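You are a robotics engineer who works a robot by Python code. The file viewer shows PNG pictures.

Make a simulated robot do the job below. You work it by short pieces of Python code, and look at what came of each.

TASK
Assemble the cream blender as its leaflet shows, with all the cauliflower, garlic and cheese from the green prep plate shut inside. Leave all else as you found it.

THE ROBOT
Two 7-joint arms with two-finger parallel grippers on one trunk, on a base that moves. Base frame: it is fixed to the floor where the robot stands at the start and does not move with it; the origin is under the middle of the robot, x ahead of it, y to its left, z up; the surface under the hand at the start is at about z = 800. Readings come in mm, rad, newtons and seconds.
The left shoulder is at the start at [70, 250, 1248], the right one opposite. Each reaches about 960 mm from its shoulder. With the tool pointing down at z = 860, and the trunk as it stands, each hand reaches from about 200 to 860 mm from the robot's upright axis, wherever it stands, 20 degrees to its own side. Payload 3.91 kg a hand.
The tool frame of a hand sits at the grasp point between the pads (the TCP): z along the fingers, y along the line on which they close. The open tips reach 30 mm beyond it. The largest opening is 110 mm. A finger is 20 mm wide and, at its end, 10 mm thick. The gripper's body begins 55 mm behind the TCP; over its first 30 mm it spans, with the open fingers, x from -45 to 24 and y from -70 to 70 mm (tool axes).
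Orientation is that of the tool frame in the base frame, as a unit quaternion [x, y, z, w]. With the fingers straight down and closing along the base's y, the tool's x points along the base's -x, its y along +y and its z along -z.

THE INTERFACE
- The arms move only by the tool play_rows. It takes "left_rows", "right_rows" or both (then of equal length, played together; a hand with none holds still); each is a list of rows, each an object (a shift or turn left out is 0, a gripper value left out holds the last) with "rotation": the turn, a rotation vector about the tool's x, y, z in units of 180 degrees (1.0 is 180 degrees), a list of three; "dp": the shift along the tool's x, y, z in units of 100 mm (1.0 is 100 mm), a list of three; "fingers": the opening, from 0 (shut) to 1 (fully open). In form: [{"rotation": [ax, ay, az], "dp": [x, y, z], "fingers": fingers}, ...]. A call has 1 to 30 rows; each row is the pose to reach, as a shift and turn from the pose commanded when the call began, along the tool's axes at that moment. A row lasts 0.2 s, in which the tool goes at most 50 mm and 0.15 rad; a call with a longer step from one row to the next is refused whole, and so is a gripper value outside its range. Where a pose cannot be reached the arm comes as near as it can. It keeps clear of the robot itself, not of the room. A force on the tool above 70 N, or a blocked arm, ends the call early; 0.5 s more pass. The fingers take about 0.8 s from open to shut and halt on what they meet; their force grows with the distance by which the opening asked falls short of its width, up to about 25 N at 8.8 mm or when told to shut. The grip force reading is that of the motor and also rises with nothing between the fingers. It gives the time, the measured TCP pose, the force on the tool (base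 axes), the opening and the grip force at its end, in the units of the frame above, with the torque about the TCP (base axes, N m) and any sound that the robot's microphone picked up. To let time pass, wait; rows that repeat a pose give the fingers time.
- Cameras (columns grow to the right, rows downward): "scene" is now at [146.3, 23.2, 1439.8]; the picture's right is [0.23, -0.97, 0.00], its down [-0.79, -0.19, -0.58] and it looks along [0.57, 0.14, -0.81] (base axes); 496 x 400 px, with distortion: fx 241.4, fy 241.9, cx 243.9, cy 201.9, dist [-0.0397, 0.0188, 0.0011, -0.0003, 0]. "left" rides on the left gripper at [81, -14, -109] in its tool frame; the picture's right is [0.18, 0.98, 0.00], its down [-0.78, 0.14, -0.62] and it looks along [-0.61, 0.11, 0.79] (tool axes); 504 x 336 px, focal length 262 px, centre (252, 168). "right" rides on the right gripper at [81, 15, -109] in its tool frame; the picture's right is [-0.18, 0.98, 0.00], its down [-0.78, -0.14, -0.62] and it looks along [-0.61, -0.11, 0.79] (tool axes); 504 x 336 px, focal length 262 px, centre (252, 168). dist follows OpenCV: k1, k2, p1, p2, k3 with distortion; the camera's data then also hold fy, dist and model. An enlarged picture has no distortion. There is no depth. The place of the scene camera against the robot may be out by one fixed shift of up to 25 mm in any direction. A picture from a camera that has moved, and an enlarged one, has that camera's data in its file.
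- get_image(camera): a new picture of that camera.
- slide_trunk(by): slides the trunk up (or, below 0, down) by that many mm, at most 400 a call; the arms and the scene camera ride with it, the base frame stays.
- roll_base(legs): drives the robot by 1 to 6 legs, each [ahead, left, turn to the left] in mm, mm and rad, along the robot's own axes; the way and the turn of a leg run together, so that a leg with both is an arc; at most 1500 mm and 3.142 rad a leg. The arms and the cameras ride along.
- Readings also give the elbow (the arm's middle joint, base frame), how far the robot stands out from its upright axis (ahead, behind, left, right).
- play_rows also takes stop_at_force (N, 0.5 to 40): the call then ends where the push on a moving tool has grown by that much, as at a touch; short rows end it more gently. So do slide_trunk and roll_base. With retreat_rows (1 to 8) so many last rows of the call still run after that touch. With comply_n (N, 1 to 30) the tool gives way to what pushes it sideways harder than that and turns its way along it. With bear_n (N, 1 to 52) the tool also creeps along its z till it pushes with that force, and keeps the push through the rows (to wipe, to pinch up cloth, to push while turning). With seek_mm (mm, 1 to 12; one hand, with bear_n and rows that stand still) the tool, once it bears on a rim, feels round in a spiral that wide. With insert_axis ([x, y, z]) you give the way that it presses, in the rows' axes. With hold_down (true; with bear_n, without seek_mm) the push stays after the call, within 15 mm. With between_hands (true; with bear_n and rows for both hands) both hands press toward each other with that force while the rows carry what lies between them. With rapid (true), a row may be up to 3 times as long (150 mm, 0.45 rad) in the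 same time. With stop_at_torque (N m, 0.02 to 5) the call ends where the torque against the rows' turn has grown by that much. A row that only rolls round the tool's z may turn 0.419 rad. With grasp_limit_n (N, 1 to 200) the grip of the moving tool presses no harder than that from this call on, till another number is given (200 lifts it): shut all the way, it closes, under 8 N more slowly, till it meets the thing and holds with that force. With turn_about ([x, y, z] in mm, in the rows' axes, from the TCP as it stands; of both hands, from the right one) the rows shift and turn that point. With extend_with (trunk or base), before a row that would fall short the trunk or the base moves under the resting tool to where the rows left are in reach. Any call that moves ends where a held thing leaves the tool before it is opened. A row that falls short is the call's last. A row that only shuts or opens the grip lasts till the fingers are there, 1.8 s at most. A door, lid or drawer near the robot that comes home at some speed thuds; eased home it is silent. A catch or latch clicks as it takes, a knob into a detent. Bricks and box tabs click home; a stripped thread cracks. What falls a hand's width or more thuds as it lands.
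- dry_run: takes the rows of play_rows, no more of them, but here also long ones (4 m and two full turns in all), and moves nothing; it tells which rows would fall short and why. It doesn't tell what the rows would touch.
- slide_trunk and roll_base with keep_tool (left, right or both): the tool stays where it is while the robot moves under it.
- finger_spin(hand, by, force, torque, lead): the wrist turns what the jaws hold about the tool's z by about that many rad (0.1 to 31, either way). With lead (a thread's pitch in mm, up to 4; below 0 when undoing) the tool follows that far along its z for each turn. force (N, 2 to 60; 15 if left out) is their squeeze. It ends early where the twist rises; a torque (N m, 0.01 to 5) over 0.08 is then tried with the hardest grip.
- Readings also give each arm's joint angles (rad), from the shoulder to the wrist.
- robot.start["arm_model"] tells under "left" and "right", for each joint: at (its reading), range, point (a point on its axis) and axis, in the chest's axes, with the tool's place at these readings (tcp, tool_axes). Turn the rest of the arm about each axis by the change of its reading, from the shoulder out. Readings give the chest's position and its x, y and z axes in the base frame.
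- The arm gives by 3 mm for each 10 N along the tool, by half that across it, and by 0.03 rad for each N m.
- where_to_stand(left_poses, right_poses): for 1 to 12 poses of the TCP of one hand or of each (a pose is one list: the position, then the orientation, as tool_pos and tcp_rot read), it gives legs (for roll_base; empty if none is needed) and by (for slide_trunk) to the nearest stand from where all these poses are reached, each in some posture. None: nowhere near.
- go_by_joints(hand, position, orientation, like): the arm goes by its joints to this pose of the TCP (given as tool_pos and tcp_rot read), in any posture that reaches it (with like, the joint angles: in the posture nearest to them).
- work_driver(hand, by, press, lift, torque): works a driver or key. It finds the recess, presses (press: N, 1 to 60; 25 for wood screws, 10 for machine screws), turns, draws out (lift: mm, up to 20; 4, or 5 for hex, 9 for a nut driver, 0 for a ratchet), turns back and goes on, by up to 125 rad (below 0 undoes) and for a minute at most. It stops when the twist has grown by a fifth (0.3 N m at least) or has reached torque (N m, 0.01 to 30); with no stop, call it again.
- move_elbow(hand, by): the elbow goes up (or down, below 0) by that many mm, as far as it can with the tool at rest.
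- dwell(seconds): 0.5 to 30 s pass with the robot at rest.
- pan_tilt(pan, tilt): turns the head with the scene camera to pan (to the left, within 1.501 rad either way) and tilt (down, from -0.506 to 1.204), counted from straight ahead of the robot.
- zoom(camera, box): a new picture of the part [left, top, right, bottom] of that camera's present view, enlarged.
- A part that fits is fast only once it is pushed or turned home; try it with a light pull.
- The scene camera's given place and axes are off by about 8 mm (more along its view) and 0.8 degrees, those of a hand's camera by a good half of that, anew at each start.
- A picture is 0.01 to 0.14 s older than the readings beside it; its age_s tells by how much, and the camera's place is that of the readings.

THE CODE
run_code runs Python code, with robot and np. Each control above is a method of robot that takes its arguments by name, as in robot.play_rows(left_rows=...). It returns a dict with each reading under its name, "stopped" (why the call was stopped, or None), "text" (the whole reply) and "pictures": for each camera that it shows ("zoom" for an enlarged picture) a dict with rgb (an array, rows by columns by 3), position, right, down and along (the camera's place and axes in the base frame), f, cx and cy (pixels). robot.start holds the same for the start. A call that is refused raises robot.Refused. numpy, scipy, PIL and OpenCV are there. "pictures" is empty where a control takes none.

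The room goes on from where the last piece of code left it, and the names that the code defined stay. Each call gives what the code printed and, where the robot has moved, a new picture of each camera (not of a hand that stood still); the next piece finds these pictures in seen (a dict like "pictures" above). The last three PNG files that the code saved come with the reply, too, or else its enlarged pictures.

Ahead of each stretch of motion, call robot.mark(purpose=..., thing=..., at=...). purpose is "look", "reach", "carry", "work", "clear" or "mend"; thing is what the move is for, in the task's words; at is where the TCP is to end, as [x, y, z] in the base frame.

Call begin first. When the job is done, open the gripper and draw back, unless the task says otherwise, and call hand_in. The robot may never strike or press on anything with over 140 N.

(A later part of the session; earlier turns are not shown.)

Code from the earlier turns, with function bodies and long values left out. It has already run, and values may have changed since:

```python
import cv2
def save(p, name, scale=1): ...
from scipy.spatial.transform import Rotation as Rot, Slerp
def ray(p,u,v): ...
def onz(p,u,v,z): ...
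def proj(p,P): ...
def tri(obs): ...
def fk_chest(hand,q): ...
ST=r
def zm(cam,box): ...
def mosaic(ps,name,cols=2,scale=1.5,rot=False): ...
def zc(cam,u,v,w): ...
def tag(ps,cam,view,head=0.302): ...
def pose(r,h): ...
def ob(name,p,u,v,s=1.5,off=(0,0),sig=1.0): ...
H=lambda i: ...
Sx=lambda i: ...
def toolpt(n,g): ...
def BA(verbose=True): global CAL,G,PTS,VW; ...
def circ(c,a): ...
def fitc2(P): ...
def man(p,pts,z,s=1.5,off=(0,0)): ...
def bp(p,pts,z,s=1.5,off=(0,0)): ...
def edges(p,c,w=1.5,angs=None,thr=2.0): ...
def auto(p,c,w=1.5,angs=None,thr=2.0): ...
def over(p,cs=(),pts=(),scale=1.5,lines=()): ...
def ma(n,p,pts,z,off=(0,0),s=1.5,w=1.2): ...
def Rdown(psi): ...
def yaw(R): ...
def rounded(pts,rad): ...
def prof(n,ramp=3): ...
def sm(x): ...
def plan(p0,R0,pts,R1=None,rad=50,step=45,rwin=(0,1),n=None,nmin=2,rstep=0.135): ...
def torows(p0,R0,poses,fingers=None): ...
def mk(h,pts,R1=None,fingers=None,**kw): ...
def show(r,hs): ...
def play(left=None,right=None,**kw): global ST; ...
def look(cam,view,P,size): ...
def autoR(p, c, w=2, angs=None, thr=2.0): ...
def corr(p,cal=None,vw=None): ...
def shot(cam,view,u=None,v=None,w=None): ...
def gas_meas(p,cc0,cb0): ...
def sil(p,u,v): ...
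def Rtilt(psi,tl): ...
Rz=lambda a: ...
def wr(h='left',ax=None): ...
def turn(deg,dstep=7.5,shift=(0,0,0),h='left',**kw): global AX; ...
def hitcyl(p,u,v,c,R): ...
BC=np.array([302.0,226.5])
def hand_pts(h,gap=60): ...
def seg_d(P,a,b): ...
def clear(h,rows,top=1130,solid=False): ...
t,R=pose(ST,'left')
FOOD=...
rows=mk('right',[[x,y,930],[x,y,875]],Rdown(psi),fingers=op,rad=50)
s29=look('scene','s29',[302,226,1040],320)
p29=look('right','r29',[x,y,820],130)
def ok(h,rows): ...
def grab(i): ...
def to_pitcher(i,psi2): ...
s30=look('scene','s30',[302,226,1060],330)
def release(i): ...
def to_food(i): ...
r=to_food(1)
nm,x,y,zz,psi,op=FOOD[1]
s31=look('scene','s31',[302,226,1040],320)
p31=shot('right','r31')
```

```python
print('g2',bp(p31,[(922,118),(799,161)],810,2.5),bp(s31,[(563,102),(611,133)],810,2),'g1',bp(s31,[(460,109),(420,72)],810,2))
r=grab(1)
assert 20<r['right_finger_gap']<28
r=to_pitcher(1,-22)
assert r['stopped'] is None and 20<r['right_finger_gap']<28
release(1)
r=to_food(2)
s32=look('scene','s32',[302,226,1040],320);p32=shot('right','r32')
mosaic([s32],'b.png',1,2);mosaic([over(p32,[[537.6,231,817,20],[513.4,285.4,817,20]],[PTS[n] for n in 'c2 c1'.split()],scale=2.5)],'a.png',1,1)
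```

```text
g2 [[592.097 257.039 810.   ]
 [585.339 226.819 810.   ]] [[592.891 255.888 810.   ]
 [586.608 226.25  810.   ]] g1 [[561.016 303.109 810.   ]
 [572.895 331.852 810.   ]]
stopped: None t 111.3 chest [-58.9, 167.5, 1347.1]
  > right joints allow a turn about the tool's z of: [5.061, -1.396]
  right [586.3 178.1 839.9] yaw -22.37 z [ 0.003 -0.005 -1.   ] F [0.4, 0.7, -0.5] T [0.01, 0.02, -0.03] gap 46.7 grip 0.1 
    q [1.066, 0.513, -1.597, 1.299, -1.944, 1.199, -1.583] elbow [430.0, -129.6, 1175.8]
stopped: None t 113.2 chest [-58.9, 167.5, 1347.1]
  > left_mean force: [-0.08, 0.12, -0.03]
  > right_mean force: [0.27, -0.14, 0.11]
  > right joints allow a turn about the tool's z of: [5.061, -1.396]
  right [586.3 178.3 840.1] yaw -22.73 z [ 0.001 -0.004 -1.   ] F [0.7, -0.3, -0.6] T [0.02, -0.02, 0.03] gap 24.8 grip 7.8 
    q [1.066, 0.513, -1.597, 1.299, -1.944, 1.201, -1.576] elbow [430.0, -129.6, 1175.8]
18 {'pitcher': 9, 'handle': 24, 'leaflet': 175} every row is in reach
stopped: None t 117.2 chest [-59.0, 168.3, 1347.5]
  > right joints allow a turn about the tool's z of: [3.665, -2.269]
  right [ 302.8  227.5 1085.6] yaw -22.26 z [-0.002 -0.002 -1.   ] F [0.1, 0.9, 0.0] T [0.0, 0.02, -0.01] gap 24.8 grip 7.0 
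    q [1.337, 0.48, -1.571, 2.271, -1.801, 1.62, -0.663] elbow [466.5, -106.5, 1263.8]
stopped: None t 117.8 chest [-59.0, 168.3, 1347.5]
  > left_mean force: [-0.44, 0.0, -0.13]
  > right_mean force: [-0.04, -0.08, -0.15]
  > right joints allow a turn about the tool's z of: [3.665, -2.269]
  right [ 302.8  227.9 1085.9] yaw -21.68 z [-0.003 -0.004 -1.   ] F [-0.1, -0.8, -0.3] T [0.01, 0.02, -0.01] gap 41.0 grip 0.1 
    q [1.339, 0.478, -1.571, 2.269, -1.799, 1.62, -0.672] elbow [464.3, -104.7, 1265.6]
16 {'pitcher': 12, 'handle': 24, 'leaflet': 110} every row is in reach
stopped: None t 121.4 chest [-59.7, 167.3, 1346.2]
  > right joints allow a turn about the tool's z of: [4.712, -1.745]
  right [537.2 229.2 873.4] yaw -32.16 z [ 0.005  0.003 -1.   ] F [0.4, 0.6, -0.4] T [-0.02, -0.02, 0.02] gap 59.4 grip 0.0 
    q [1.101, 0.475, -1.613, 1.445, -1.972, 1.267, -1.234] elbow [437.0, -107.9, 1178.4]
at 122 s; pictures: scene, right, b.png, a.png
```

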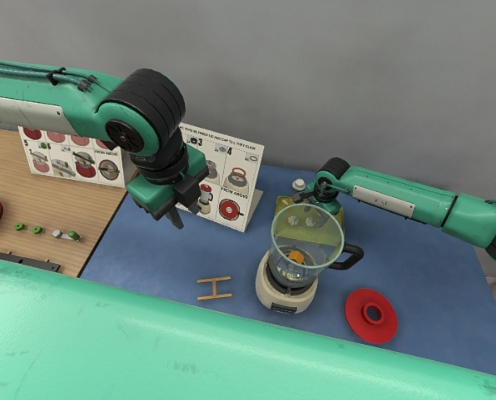

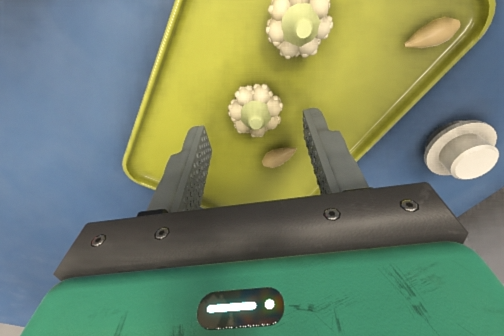

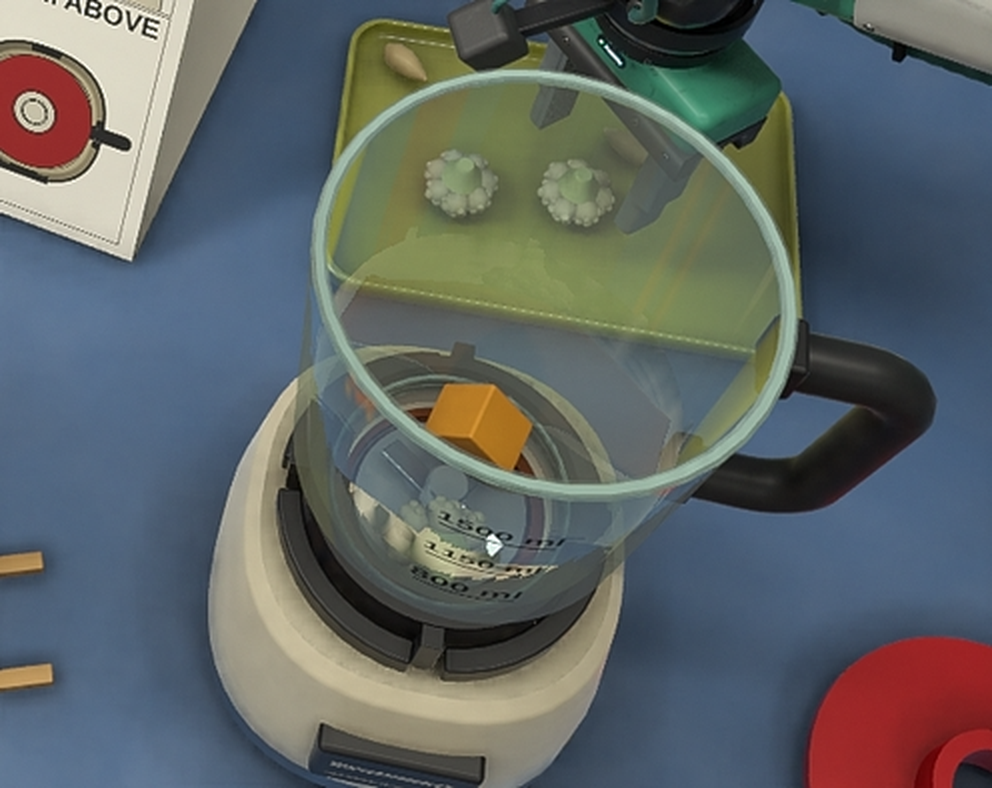

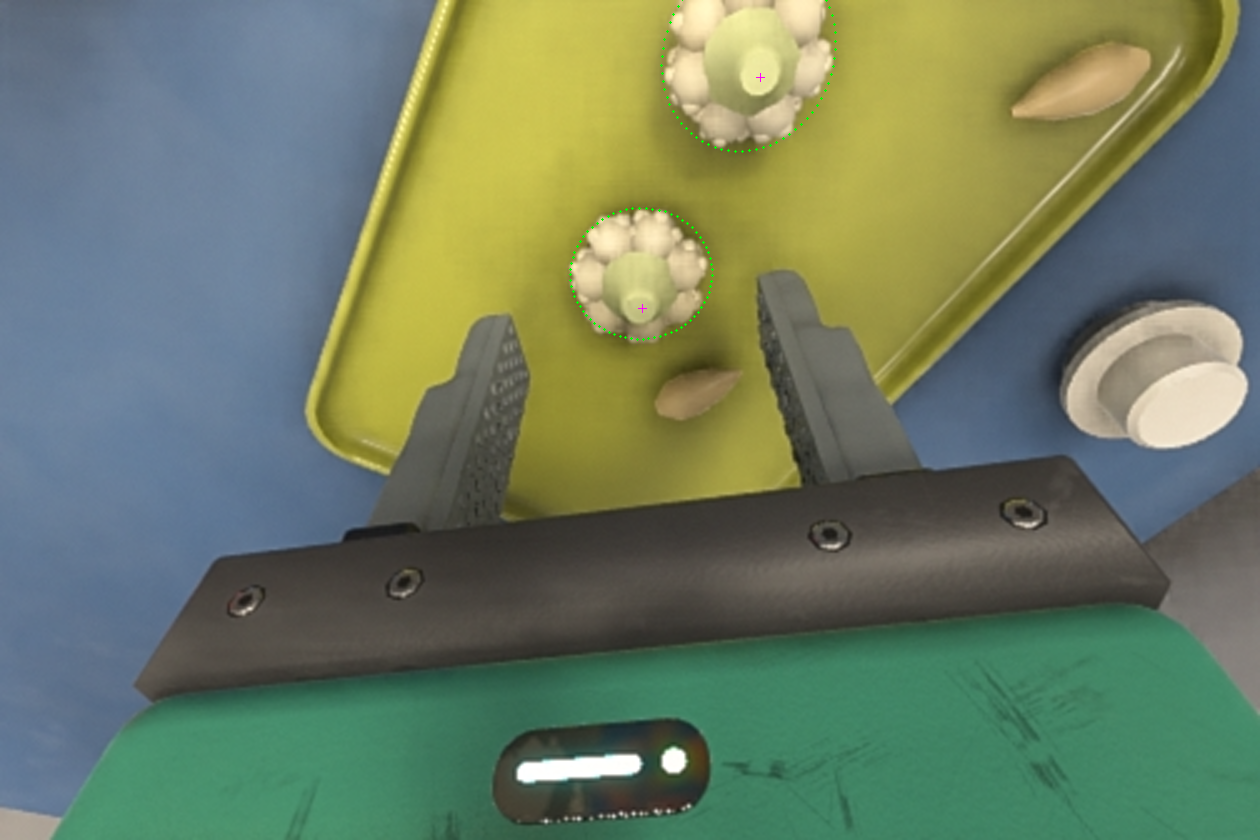

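```python
print('g1',bp(p32,[(1012,113),(1150,57),(1075,58),(1095,112)],810,2.5),bp(s32,[(426,80),(386,47)],810,2))
print('g2',bp(p32,[(741,373),(657,407)],810,2.5))
pz=shot('right','r32',430,50,150);sz=look('scene','s32',[575,335,810],130);lz=look('left','l32',[575,335,810],150)
# rectified view of the corner from the three cameras
def rect(p,c,half,z,n=500):
    q=corr(p);g=np.linspace(-half,half,n);X,Y=np.meshgrid(c[0]-g,c[1]-g,indexing='ij')
    uv=proj(q,np.c_[X.ravel(),Y.ravel(),np.full(n*n,z)]).astype(np.float32)-.5
    im=cv2.remap(np.array(p['rgb']).astype(np.uint8),uv[:,0].reshape(n,n),uv[:,1].reshape(n,n),cv2.INTER_LINEAR)
    for k in range(-int(half//10)*10,int(half)+1,10):
        j=int((k+half)/(2*half)*(n-1));im[j,::4]=255;im[::4,j]=255
        cv2.putText(im,str(int(c[0]-k)),(2,j-2),0,.4,(255,0,0),1);cv2.putText(im,str(int(c[1]-k)),(j+2,12),0,.4,(255,0,0),1)
    return im
mosaic([rect(p,[575,340],50,z) for z in (812,804) for p in (pz,sz,lz)],'a.png',3,1)
mosaic([pz,sz,lz],'b.png',2,1.5)
```

```text
g1 [[569.074 328.23  810.   ]
 [579.072 357.995 810.   ]
 [567.162 344.48  810.   ]
 [582.907 343.903 810.   ]] [[569.599 327.047 810.   ]
 [579.243 355.413 810.   ]]
g2 [[587.185 230.744 810.   ]
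 [579.305 201.4   810.   ]]
at 125 s; pictures: a.png, b.png
```

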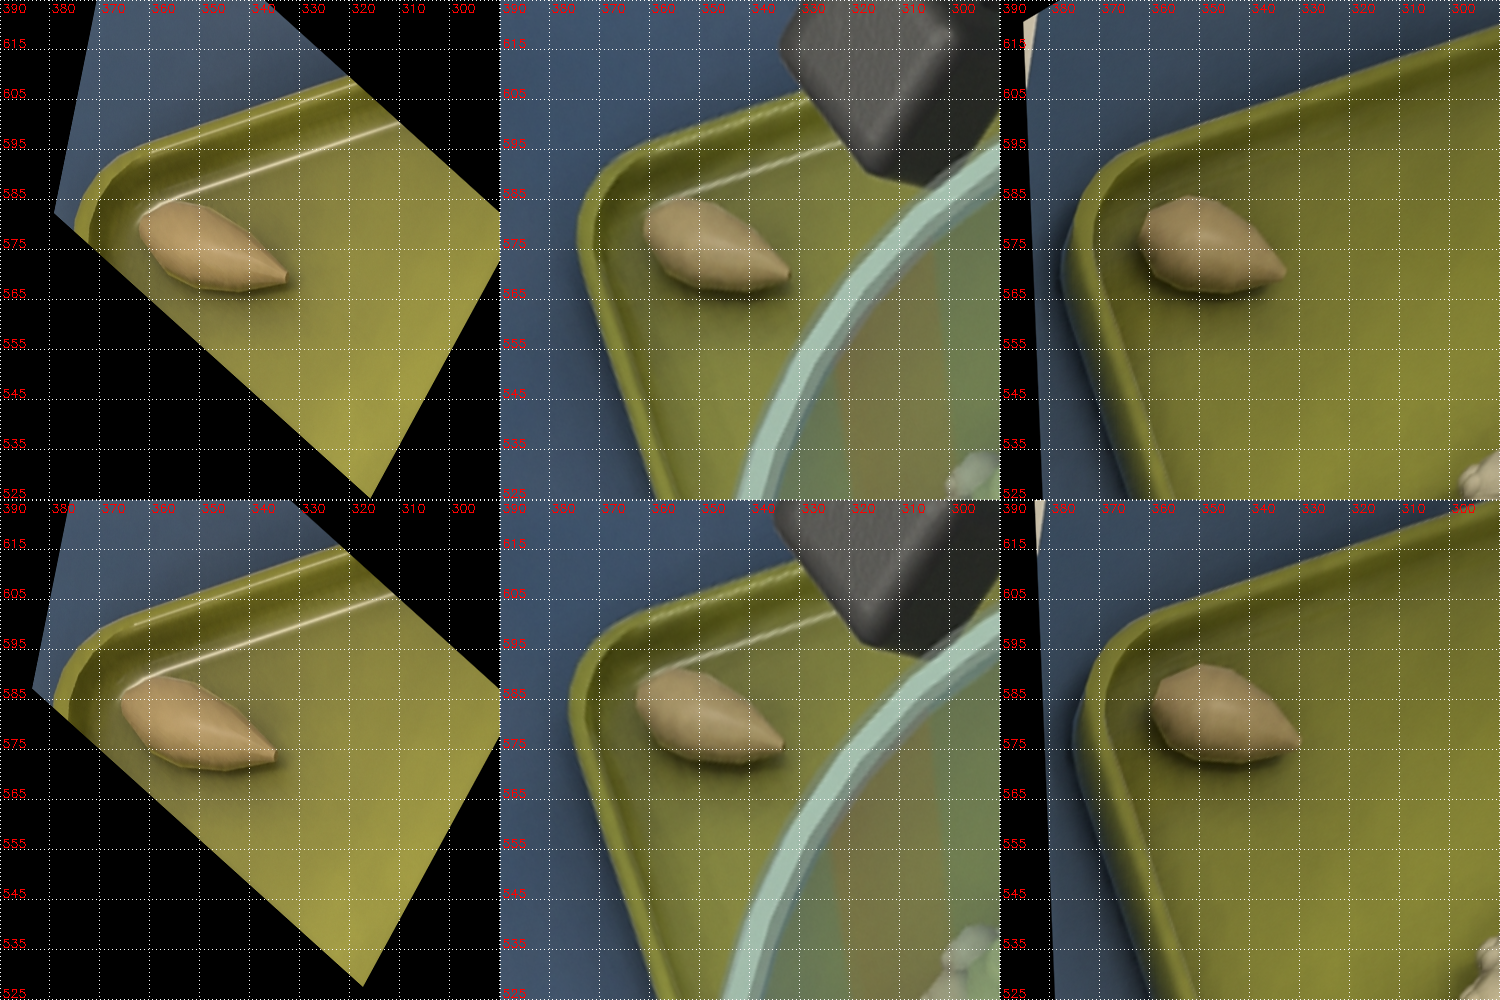

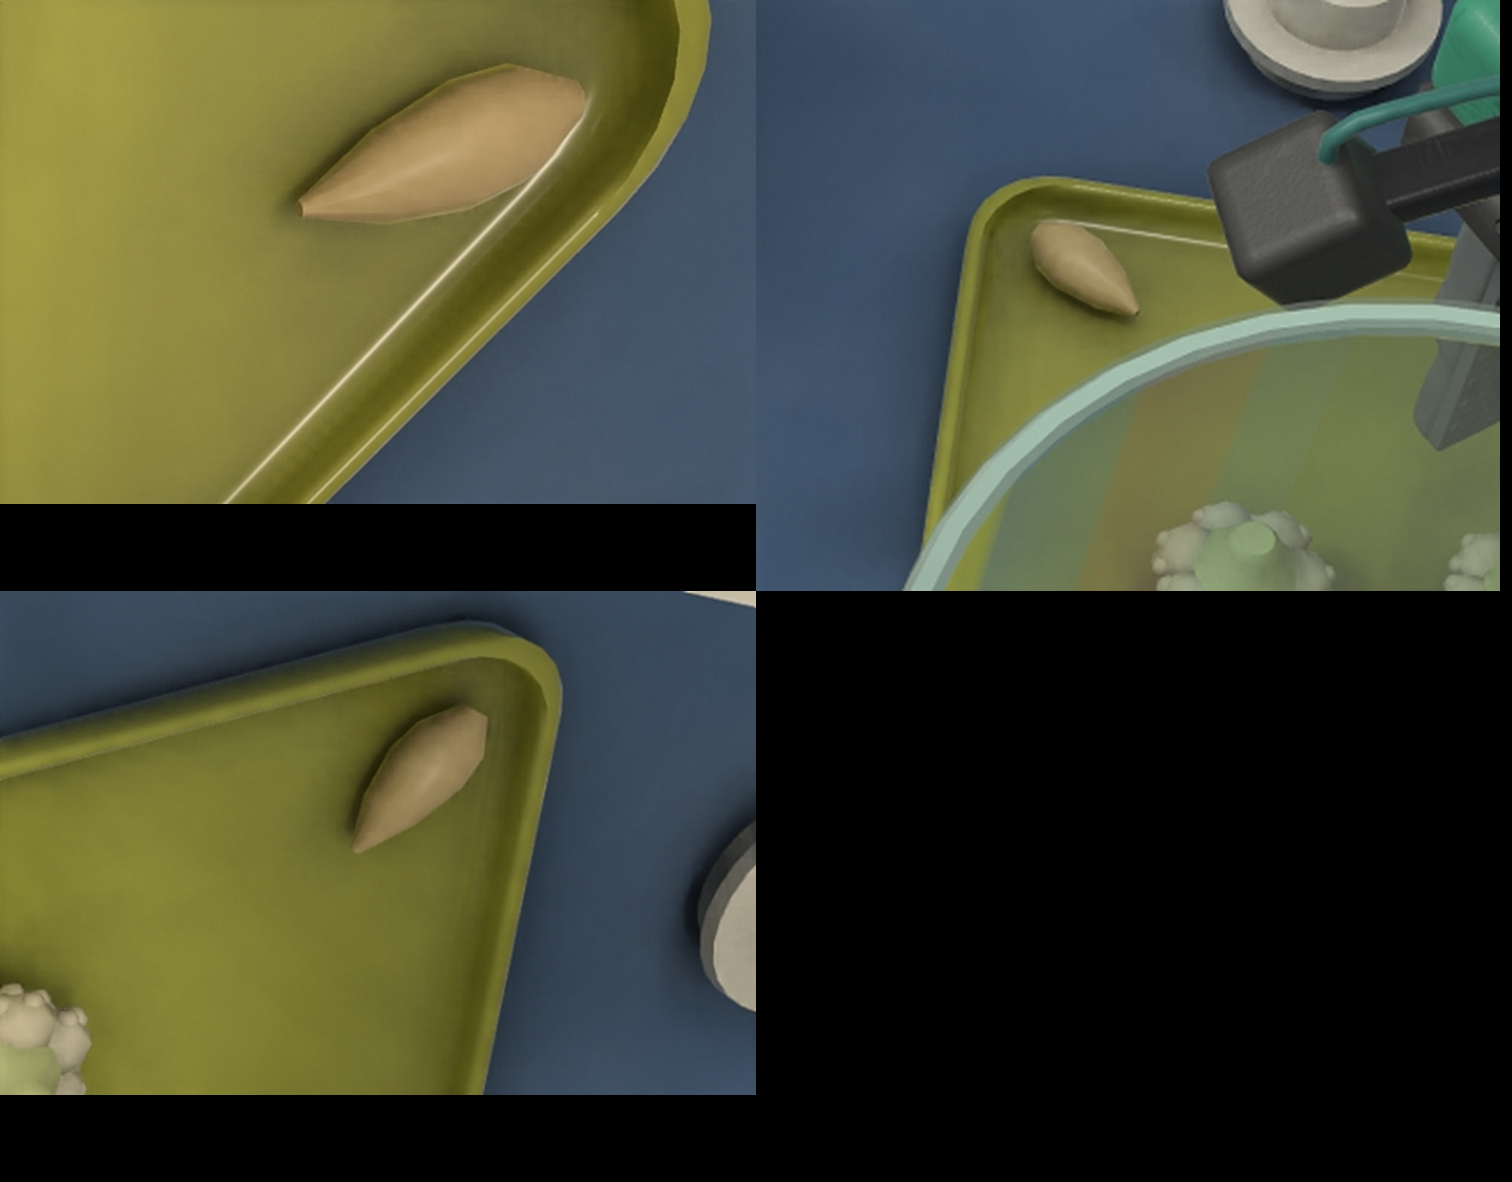

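```python
r=grab(2)
assert 30<r['right_finger_gap']<44
r=to_pitcher(2,-50)
assert r['stopped'] is None and 30<r['right_finger_gap']<44
release(2)
g2at=lambda t:np.array([582.5,213.1])+np.array([-.38,-1.78])*(t-121.5)
g=g2at(ST['t']+4+4)
FOOD[5]=('garlic',float(g[0]),float(g[1]),836.5,-105,.33)
r=to_food(5)
p33=shot('right','r33');s33=look('scene','s33',[560,250,810],330)
mosaic([s33],'b.png',1,2);mosaic([over(p33,[],[np.r_[g2at(ST['t']),811]],scale=2.5)],'a.png',1,1)
```

```text
stopped: None t 129.3 chest [-59.8, 167.3, 1346.2]
  > right joints allow a turn about the tool's z of: [4.712, -1.745]
  right [538.1 229.8 840.1] yaw -32.16 z [-0.004 -0.001 -1.   ] F [-0.5, -0.7, 0.2] T [-0.01, 0.0, -0.01] gap 59.4 grip 0.0 
    q [1.063, 0.44, -1.627, 1.363, -1.983, 1.223, -1.267] elbow [429.4, -98.9, 1168.6]
stopped: None t 131.2 chest [-59.8, 167.4, 1346.1]
  > left_mean force: [0.01, 0.09, -0.03]
  > right_mean force: [0.0, 0.09, -0.18]
  > right joints allow a turn about the tool's z of: [4.712, -1.745]
  right [538.5 229.6 840.1] yaw -32.16 z [-0.004 -0.001 -1.   ] F [-0.8, -0.5, -0.7] T [0.0, -0.06, -0.01] gap 37.3 grip 6.2 
    q [1.065, 0.44, -1.627, 1.361, -1.983, 1.223, -1.267] elbow [431.2, -103.8, 1167.6]
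17 {'pitcher': 9, 'handle': 34, 'leaflet': 109} every row is in reach
stopped: None t 135.1 chest [-59.9, 168.0, 1347.0]
  > right joints allow a turn about the tool's z of: [3.316, -2.793]
  right [ 301.8  229.  1086.2] yaw -49.80 z [ 0.004  0.    -1.   ] F [0.7, 0.3, -0.1] T [-0.02, 0.0, -0.03] gap 37.5 grip 7.2 
    q [1.326, 0.476, -1.56, 2.274, -1.81, 1.635, -0.18] elbow [467.2, -104.8, 1257.1]
stopped: None t 135.7 chest [-59.9, 168.0, 1347.0]
  > left_mean force: [-0.13, -0.03, -0.26]
  > right_mean force: [-0.08, 0.02, 0.24]
  > right joints allow a turn about the tool's z of: [3.316, -2.793]
  right [ 302.8  227.  1086.5] yaw -49.80 z [ 0.003  0.001 -1.   ] F [0.6, 0.4, -0.7] T [-0.01, 0.01, 0.01] gap 53.2 grip 0.1 
    q [1.326, 0.478, -1.559, 2.276, -1.808, 1.635, -0.18] elbow [461.9, -105.3, 1260.0]
17 {'pitcher': 13, 'handle': 45, 'leaflet': 161} every row is in reach
stopped: None t 139.6 chest [-60.8, 167.5, 1347.4]
  > right joints allow a turn about the tool's z of: [3.665, -2.967]
  right [573.1 173.2 870.7] yaw -105.11 z [-0.003 -0.002 -1.   ] F [0.2, -0.3, -0.1] T [0.01, -0.02, 0.01] gap 35.2 grip 0.2 
    q [1.075, 0.569, -1.557, 1.417, -1.957, 1.264, -0.096] elbow [428.1, -148.9, 1182.7]
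at 140 s; pictures: scene, right, b.png, a.png
```

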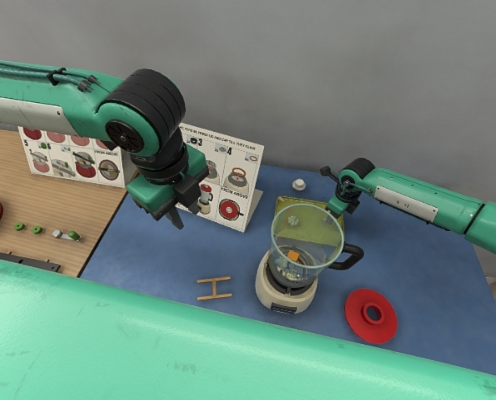

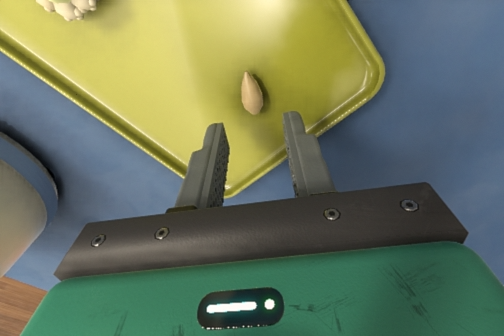

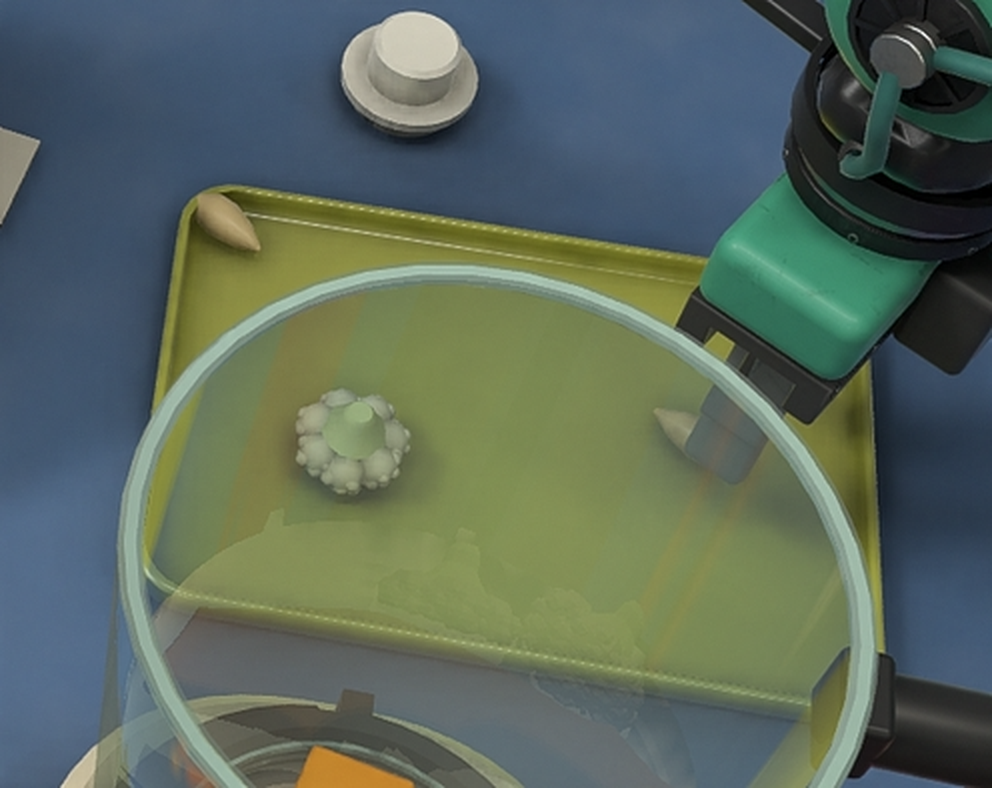

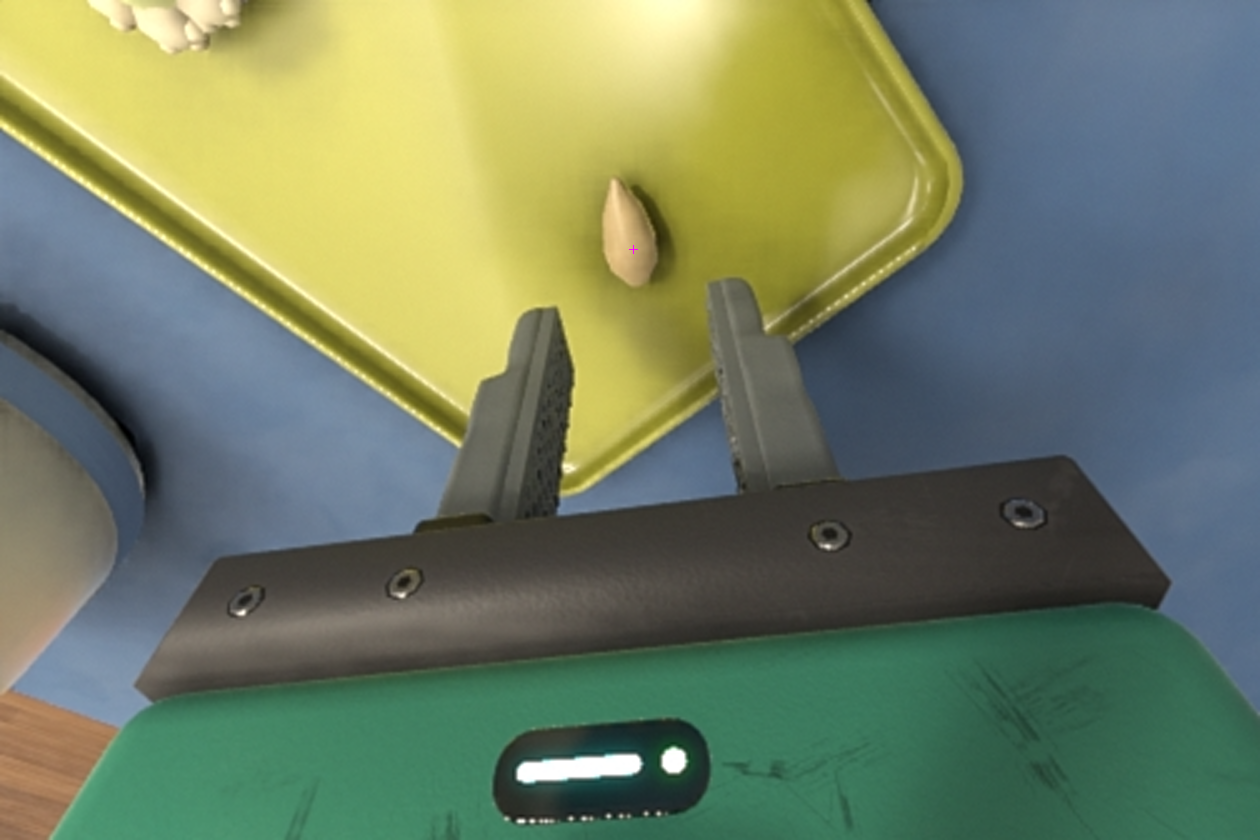

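```python
print('g1',bp(s33,[(259,249),(200,200)],812,2))
g=g2at(145.6);FOOD[5]=('garlic',float(g[0]),float(g[1]),837.3,-105,.33)
r=grab(5)
assert 9<r['right_finger_gap']<18
r=to_pitcher(5,-85)
assert r['stopped'] is None and 9<r['right_finger_gap']<18
release(5)
lz=look('left','l34',[575,350,810],120);sz=look('scene','s34',[575,350,810],130)
mosaic([rect(p,[575,350],40,812) for p in (s33,sz,lz)],'a.png',3,1)
mosaic([sz,lz],'b.png',2,1.5)
```

```text
g1 [[573.934 344.178 812.   ]
 [583.311 371.433 812.   ]]
stopped: None t 144.7 chest [-60.7, 167.5, 1347.4]
  > right joints allow a turn about the tool's z of: [3.665, -2.967]
  right [573.8 170.9 833.5] yaw -105.11 z [ 0.003  0.002 -1.   ] F [-0.6, 0.4, -0.1] T [0.04, 0.0, -0.04] gap 35.2 grip 0.1 
    q [1.031, 0.545, -1.569, 1.351, -1.983, 1.203, -0.12] elbow [424.1, -142.1, 1165.7]
stopped: None t 146.7 chest [-60.8, 167.5, 1347.4]
  > left_mean force: [0.0, -0.05, 0.16]
  > right_mean force: [0.04, -0.22, -0.04]
  > right joints allow a turn about the tool's z of: [3.665, -2.967]
  right [574.  171.3 833.7] yaw -105.11 z [ 0.003  0.002 -1.   ] F [-0.4, 0.3, -0.6] T [0.03, -0.05, 0.0] gap 14.2 grip 6.3 
    q [1.031, 0.545, -1.569, 1.349, -1.983, 1.204, -0.12] elbow [422.6, -142.6, 1163.8]
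18 {'pitcher': 9, 'handle': 36, 'leaflet': 163} every row is in reach
stopped: None t 150.7 chest [-61.3, 167.9, 1347.0]
  > right joints allow a turn about the tool's z of: [2.618, -3.491]
  right [ 301.   225.7 1087.8] yaw -84.89 z [-0.006 -0.    -1.   ] F [0.1, -0.7, -0.1] T [0.0, 0.01, 0.01] gap 14.2 grip 6.1 
    q [1.314, 0.483, -1.543, 2.278, -1.803, 1.648, 0.428] elbow [462.9, -105.9, 1256.2]
stopped: None t 151.5 chest [-60.8, 168.1, 1346.6]
  > left_mean force: [-0.12, 0.26, 0.17]
  > right_mean force: [-0.18, 0.28, -0.02]
  > right joints allow a turn about the tool's z of: [2.618, -3.491]
  right [ 300.6  225.2 1087.4] yaw -84.89 z [-0.006 -0.003 -1.   ] F [0.1, 0.4, 0.7] T [0.02, 0.01, -0.02] gap 30.1 grip 0.1 
    q [1.312, 0.483, -1.543, 2.279, -1.803, 1.646, 0.428] elbow [462.9, -105.9, 1256.2]
at 152 s; pictures: scene, right, a.png, b.png
```

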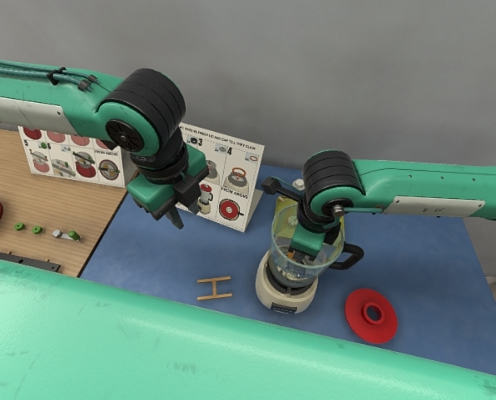

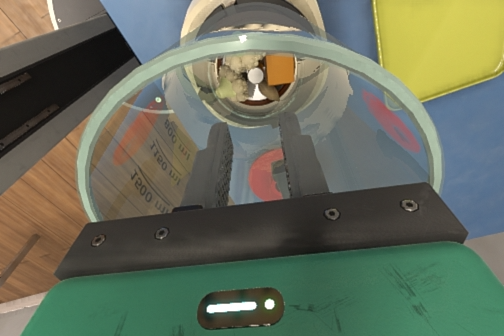

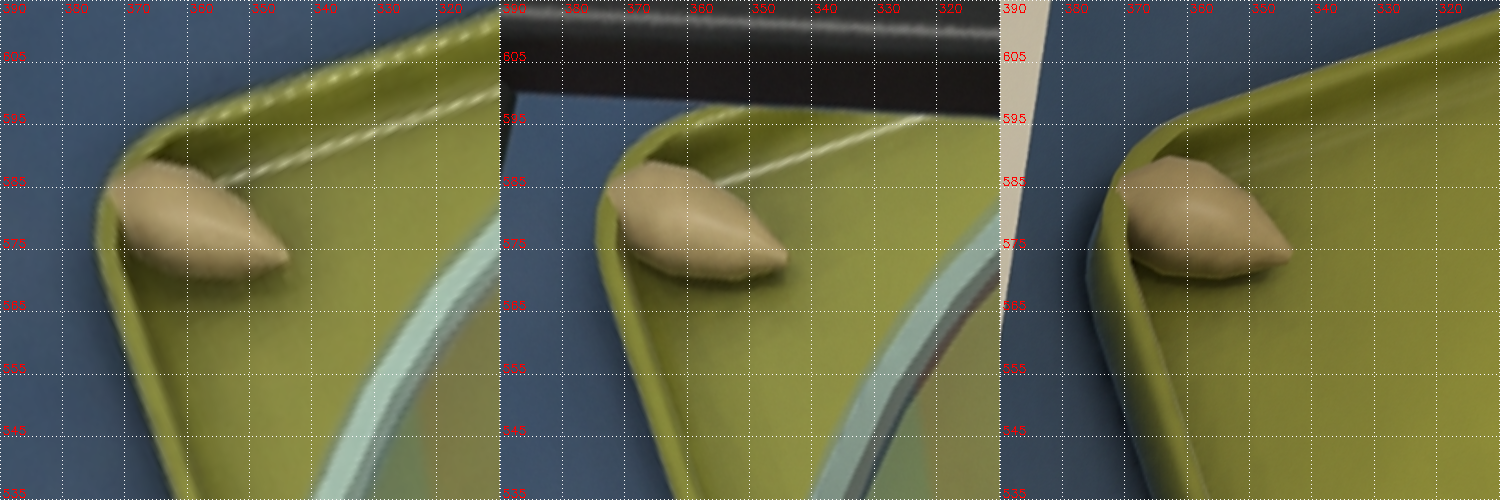

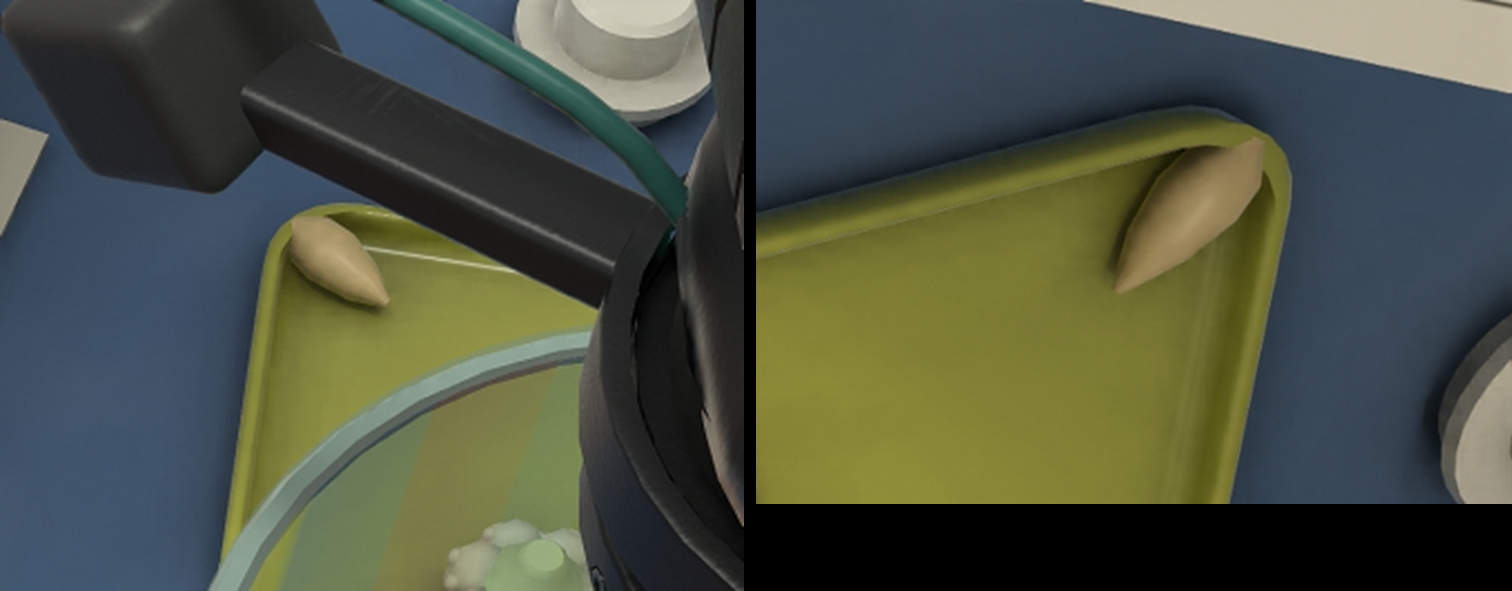

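```python
FOOD[4]=('garlic',579.5,358.5,843,-110,.28)
nm,x,y,zz,psi,op=FOOD[4];t,R=pose(ST,'right')
robot.mark(purpose='reach',thing=nm,at=[x,y,zz])
rows=mk('right',[[t[0],t[1],1198],[585,290,1205],[582,325,930],[x,y,868]],Rdown(psi),rad=[55,135,45],rwin=(.12,.7),step=48)
for k,rw in enumerate(rows):
    if k>=5: rw['fingers']=op
assert clear('right',rows)['leaflet']>=25
r=play(right=ok('right',rows))
p35=look('right','r35',[x,y,812],110);l35=shot('left','l35')
mosaic([rect(p35,[575,350],40,z) for z in (810,813)],'a.png',2,1);mosaic([p35],'b.png',1,2)
```

```text
17 {'pitcher': 12, 'handle': 48, 'leaflet': 30} every row is in reach
stopped: None t 156.3 chest [-59.9, 167.8, 1347.4]
  > right joints allow a turn about the tool's z of: [3.142, -2.967]
  right [581.9 358.1 872. ] yaw -110.20 z [ 0.002  0.004 -1.   ] F [0.2, 0.5, 0.3] T [0.01, -0.01, 0.01] gap 30.1 grip 0.0 
    q [1.131, 0.106, -1.573, 0.946, -1.911, 1.272, -0.024] elbow [430.2, 34.6, 1176.3]
at 156 s; pictures: scene, right, a.png, b.png
```

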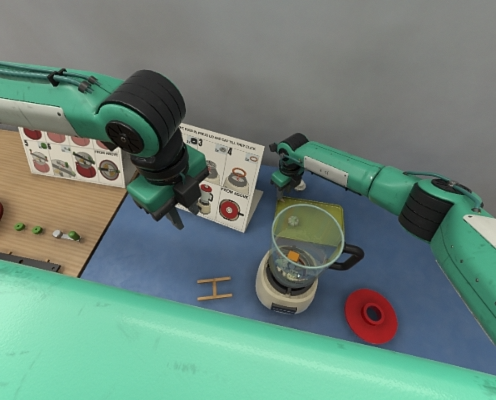

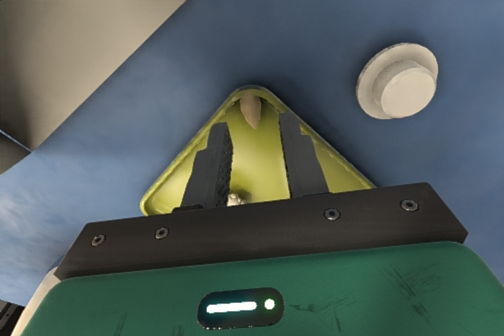

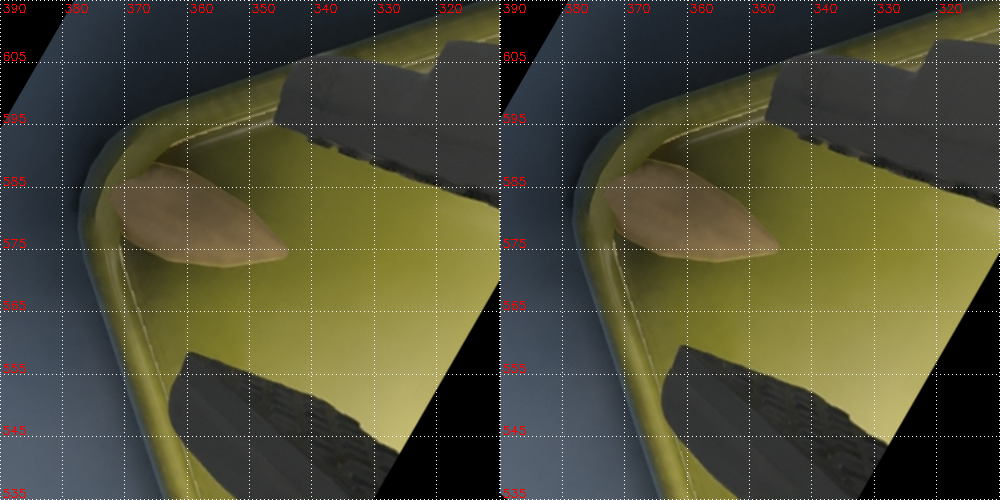

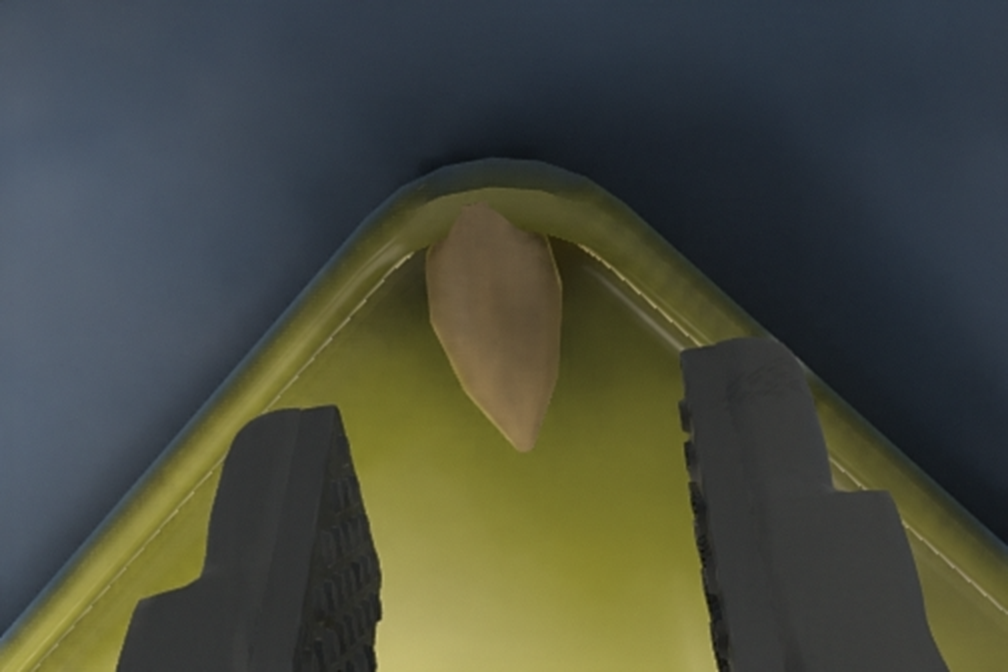

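```python
pcap=look('right','r35',[676,330,820],90)
t,R=pose(ST,'right')
pts=[[580.5,358,864],[579.6,358,856],[579.6,358,850],[579.6,358,847],[579.6,358,845],[579.6,358,843.5],[579.6,358,842],[579.6,358,840.5],[579.6,358,839]]
r=play(right=torows(t,R,[(np.array(p),R) for p in pts],fingers=.23),stop_at_force=2.5)
p36=look('right','r36',[580,360,812],90)
r=play(right=[{'dp':[0,0,.006],'fingers':0.0}],grasp_limit_n=6)
p37=look('right','r37',[580,360,812],90);l37=look('left','l37',[580,360,820],90)
mosaic([p36,p37,l37],'a.png',2,1.5)
```

```text
stopped: stopped in row 7 (right hand): the force on the tool changed by as much as was asked; the commanded pose now lies on the row's line, as far along as the tool got t 158.5 chest [-60.1, 167.8, 1347.4]
  > right joints allow a turn about the tool's z of: [3.142, -2.967]
  > stopped in row 7 (right hand): the force on the tool changed by as much as was asked; the commanded pose now lies on the row's line, as far along as the tool got
  right [579.  359.7 844.1] yaw -110.11 z [-0.001  0.002 -1.   ] F [-0.4, 0.0, 1.2] T [0.0, 0.03, 0.0] gap 24.5 grip 0.2 
    q [1.096, 0.075, -1.585, 0.869, -1.918, 1.232, -0.056] elbow [418.4, 44.8, 1164.5]
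stopped: None t 159.8 chest [-60.4, 167.7, 1347.4]
  > right joints allow a turn about the tool's z of: [3.142, -2.967]
  right [579.4 359.3 844.1] yaw -110.20 z [ 0.004  0.005 -1.   ] F [-1.0, 0.1, 2.5] T [0.01, 0.07, -0.01] gap 11.6 grip 5.7 
    q [1.096, 0.077, -1.585, 0.874, -1.92, 1.227, -0.054] elbow [418.8, 42.0, 1165.5]
at 160 s; pictures: scene, right, a.png
```

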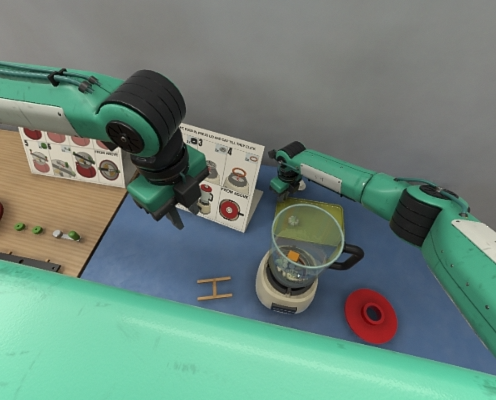

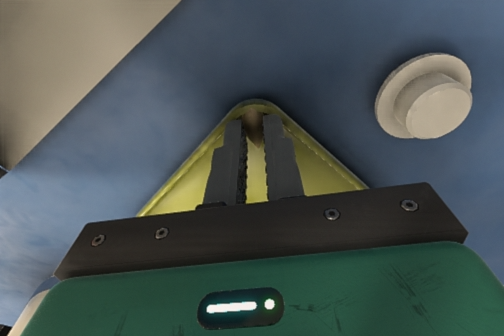

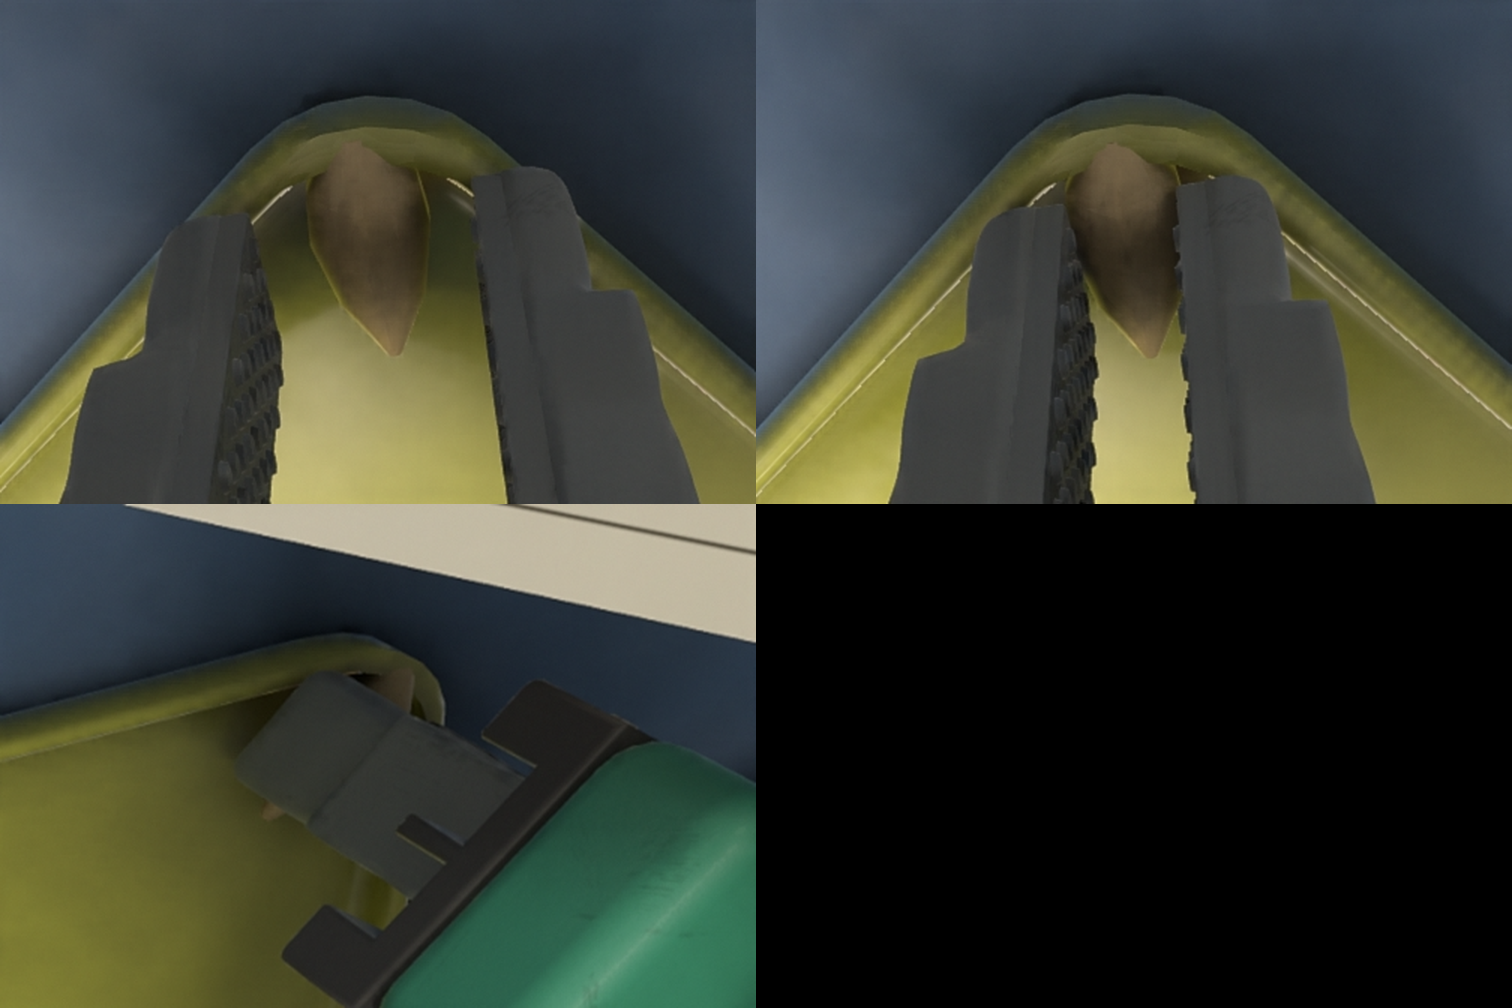

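```python
robot.mark(purpose='work',thing='garlic',at=[569,331,845])
r=play(right=[{'dp':[-d/100,0,-.008]} for d in (3,9,17,25,30)])
p38=look('right','r38',[570,335,812],120);mosaic([p38],'a.png',1,2)
```

```text
stopped: None t 161.2 chest [-59.9, 167.5, 1347.4]
  > right joints allow a turn about the tool's z of: [3.142, -2.967]
  right [567.6 331.1 843.6] yaw -110.20 z [ 0.006  0.002 -1.   ] F [0.2, 0.8, 0.2] T [0.02, 0.0, 0.04] gap 11.5 grip 5.6 
    q [1.089, 0.173, -1.597, 1.026, -1.943, 1.232, 0.01] elbow [429.2, 7.9, 1165.7]
at 161 s; pictures: scene, right, a.png
```

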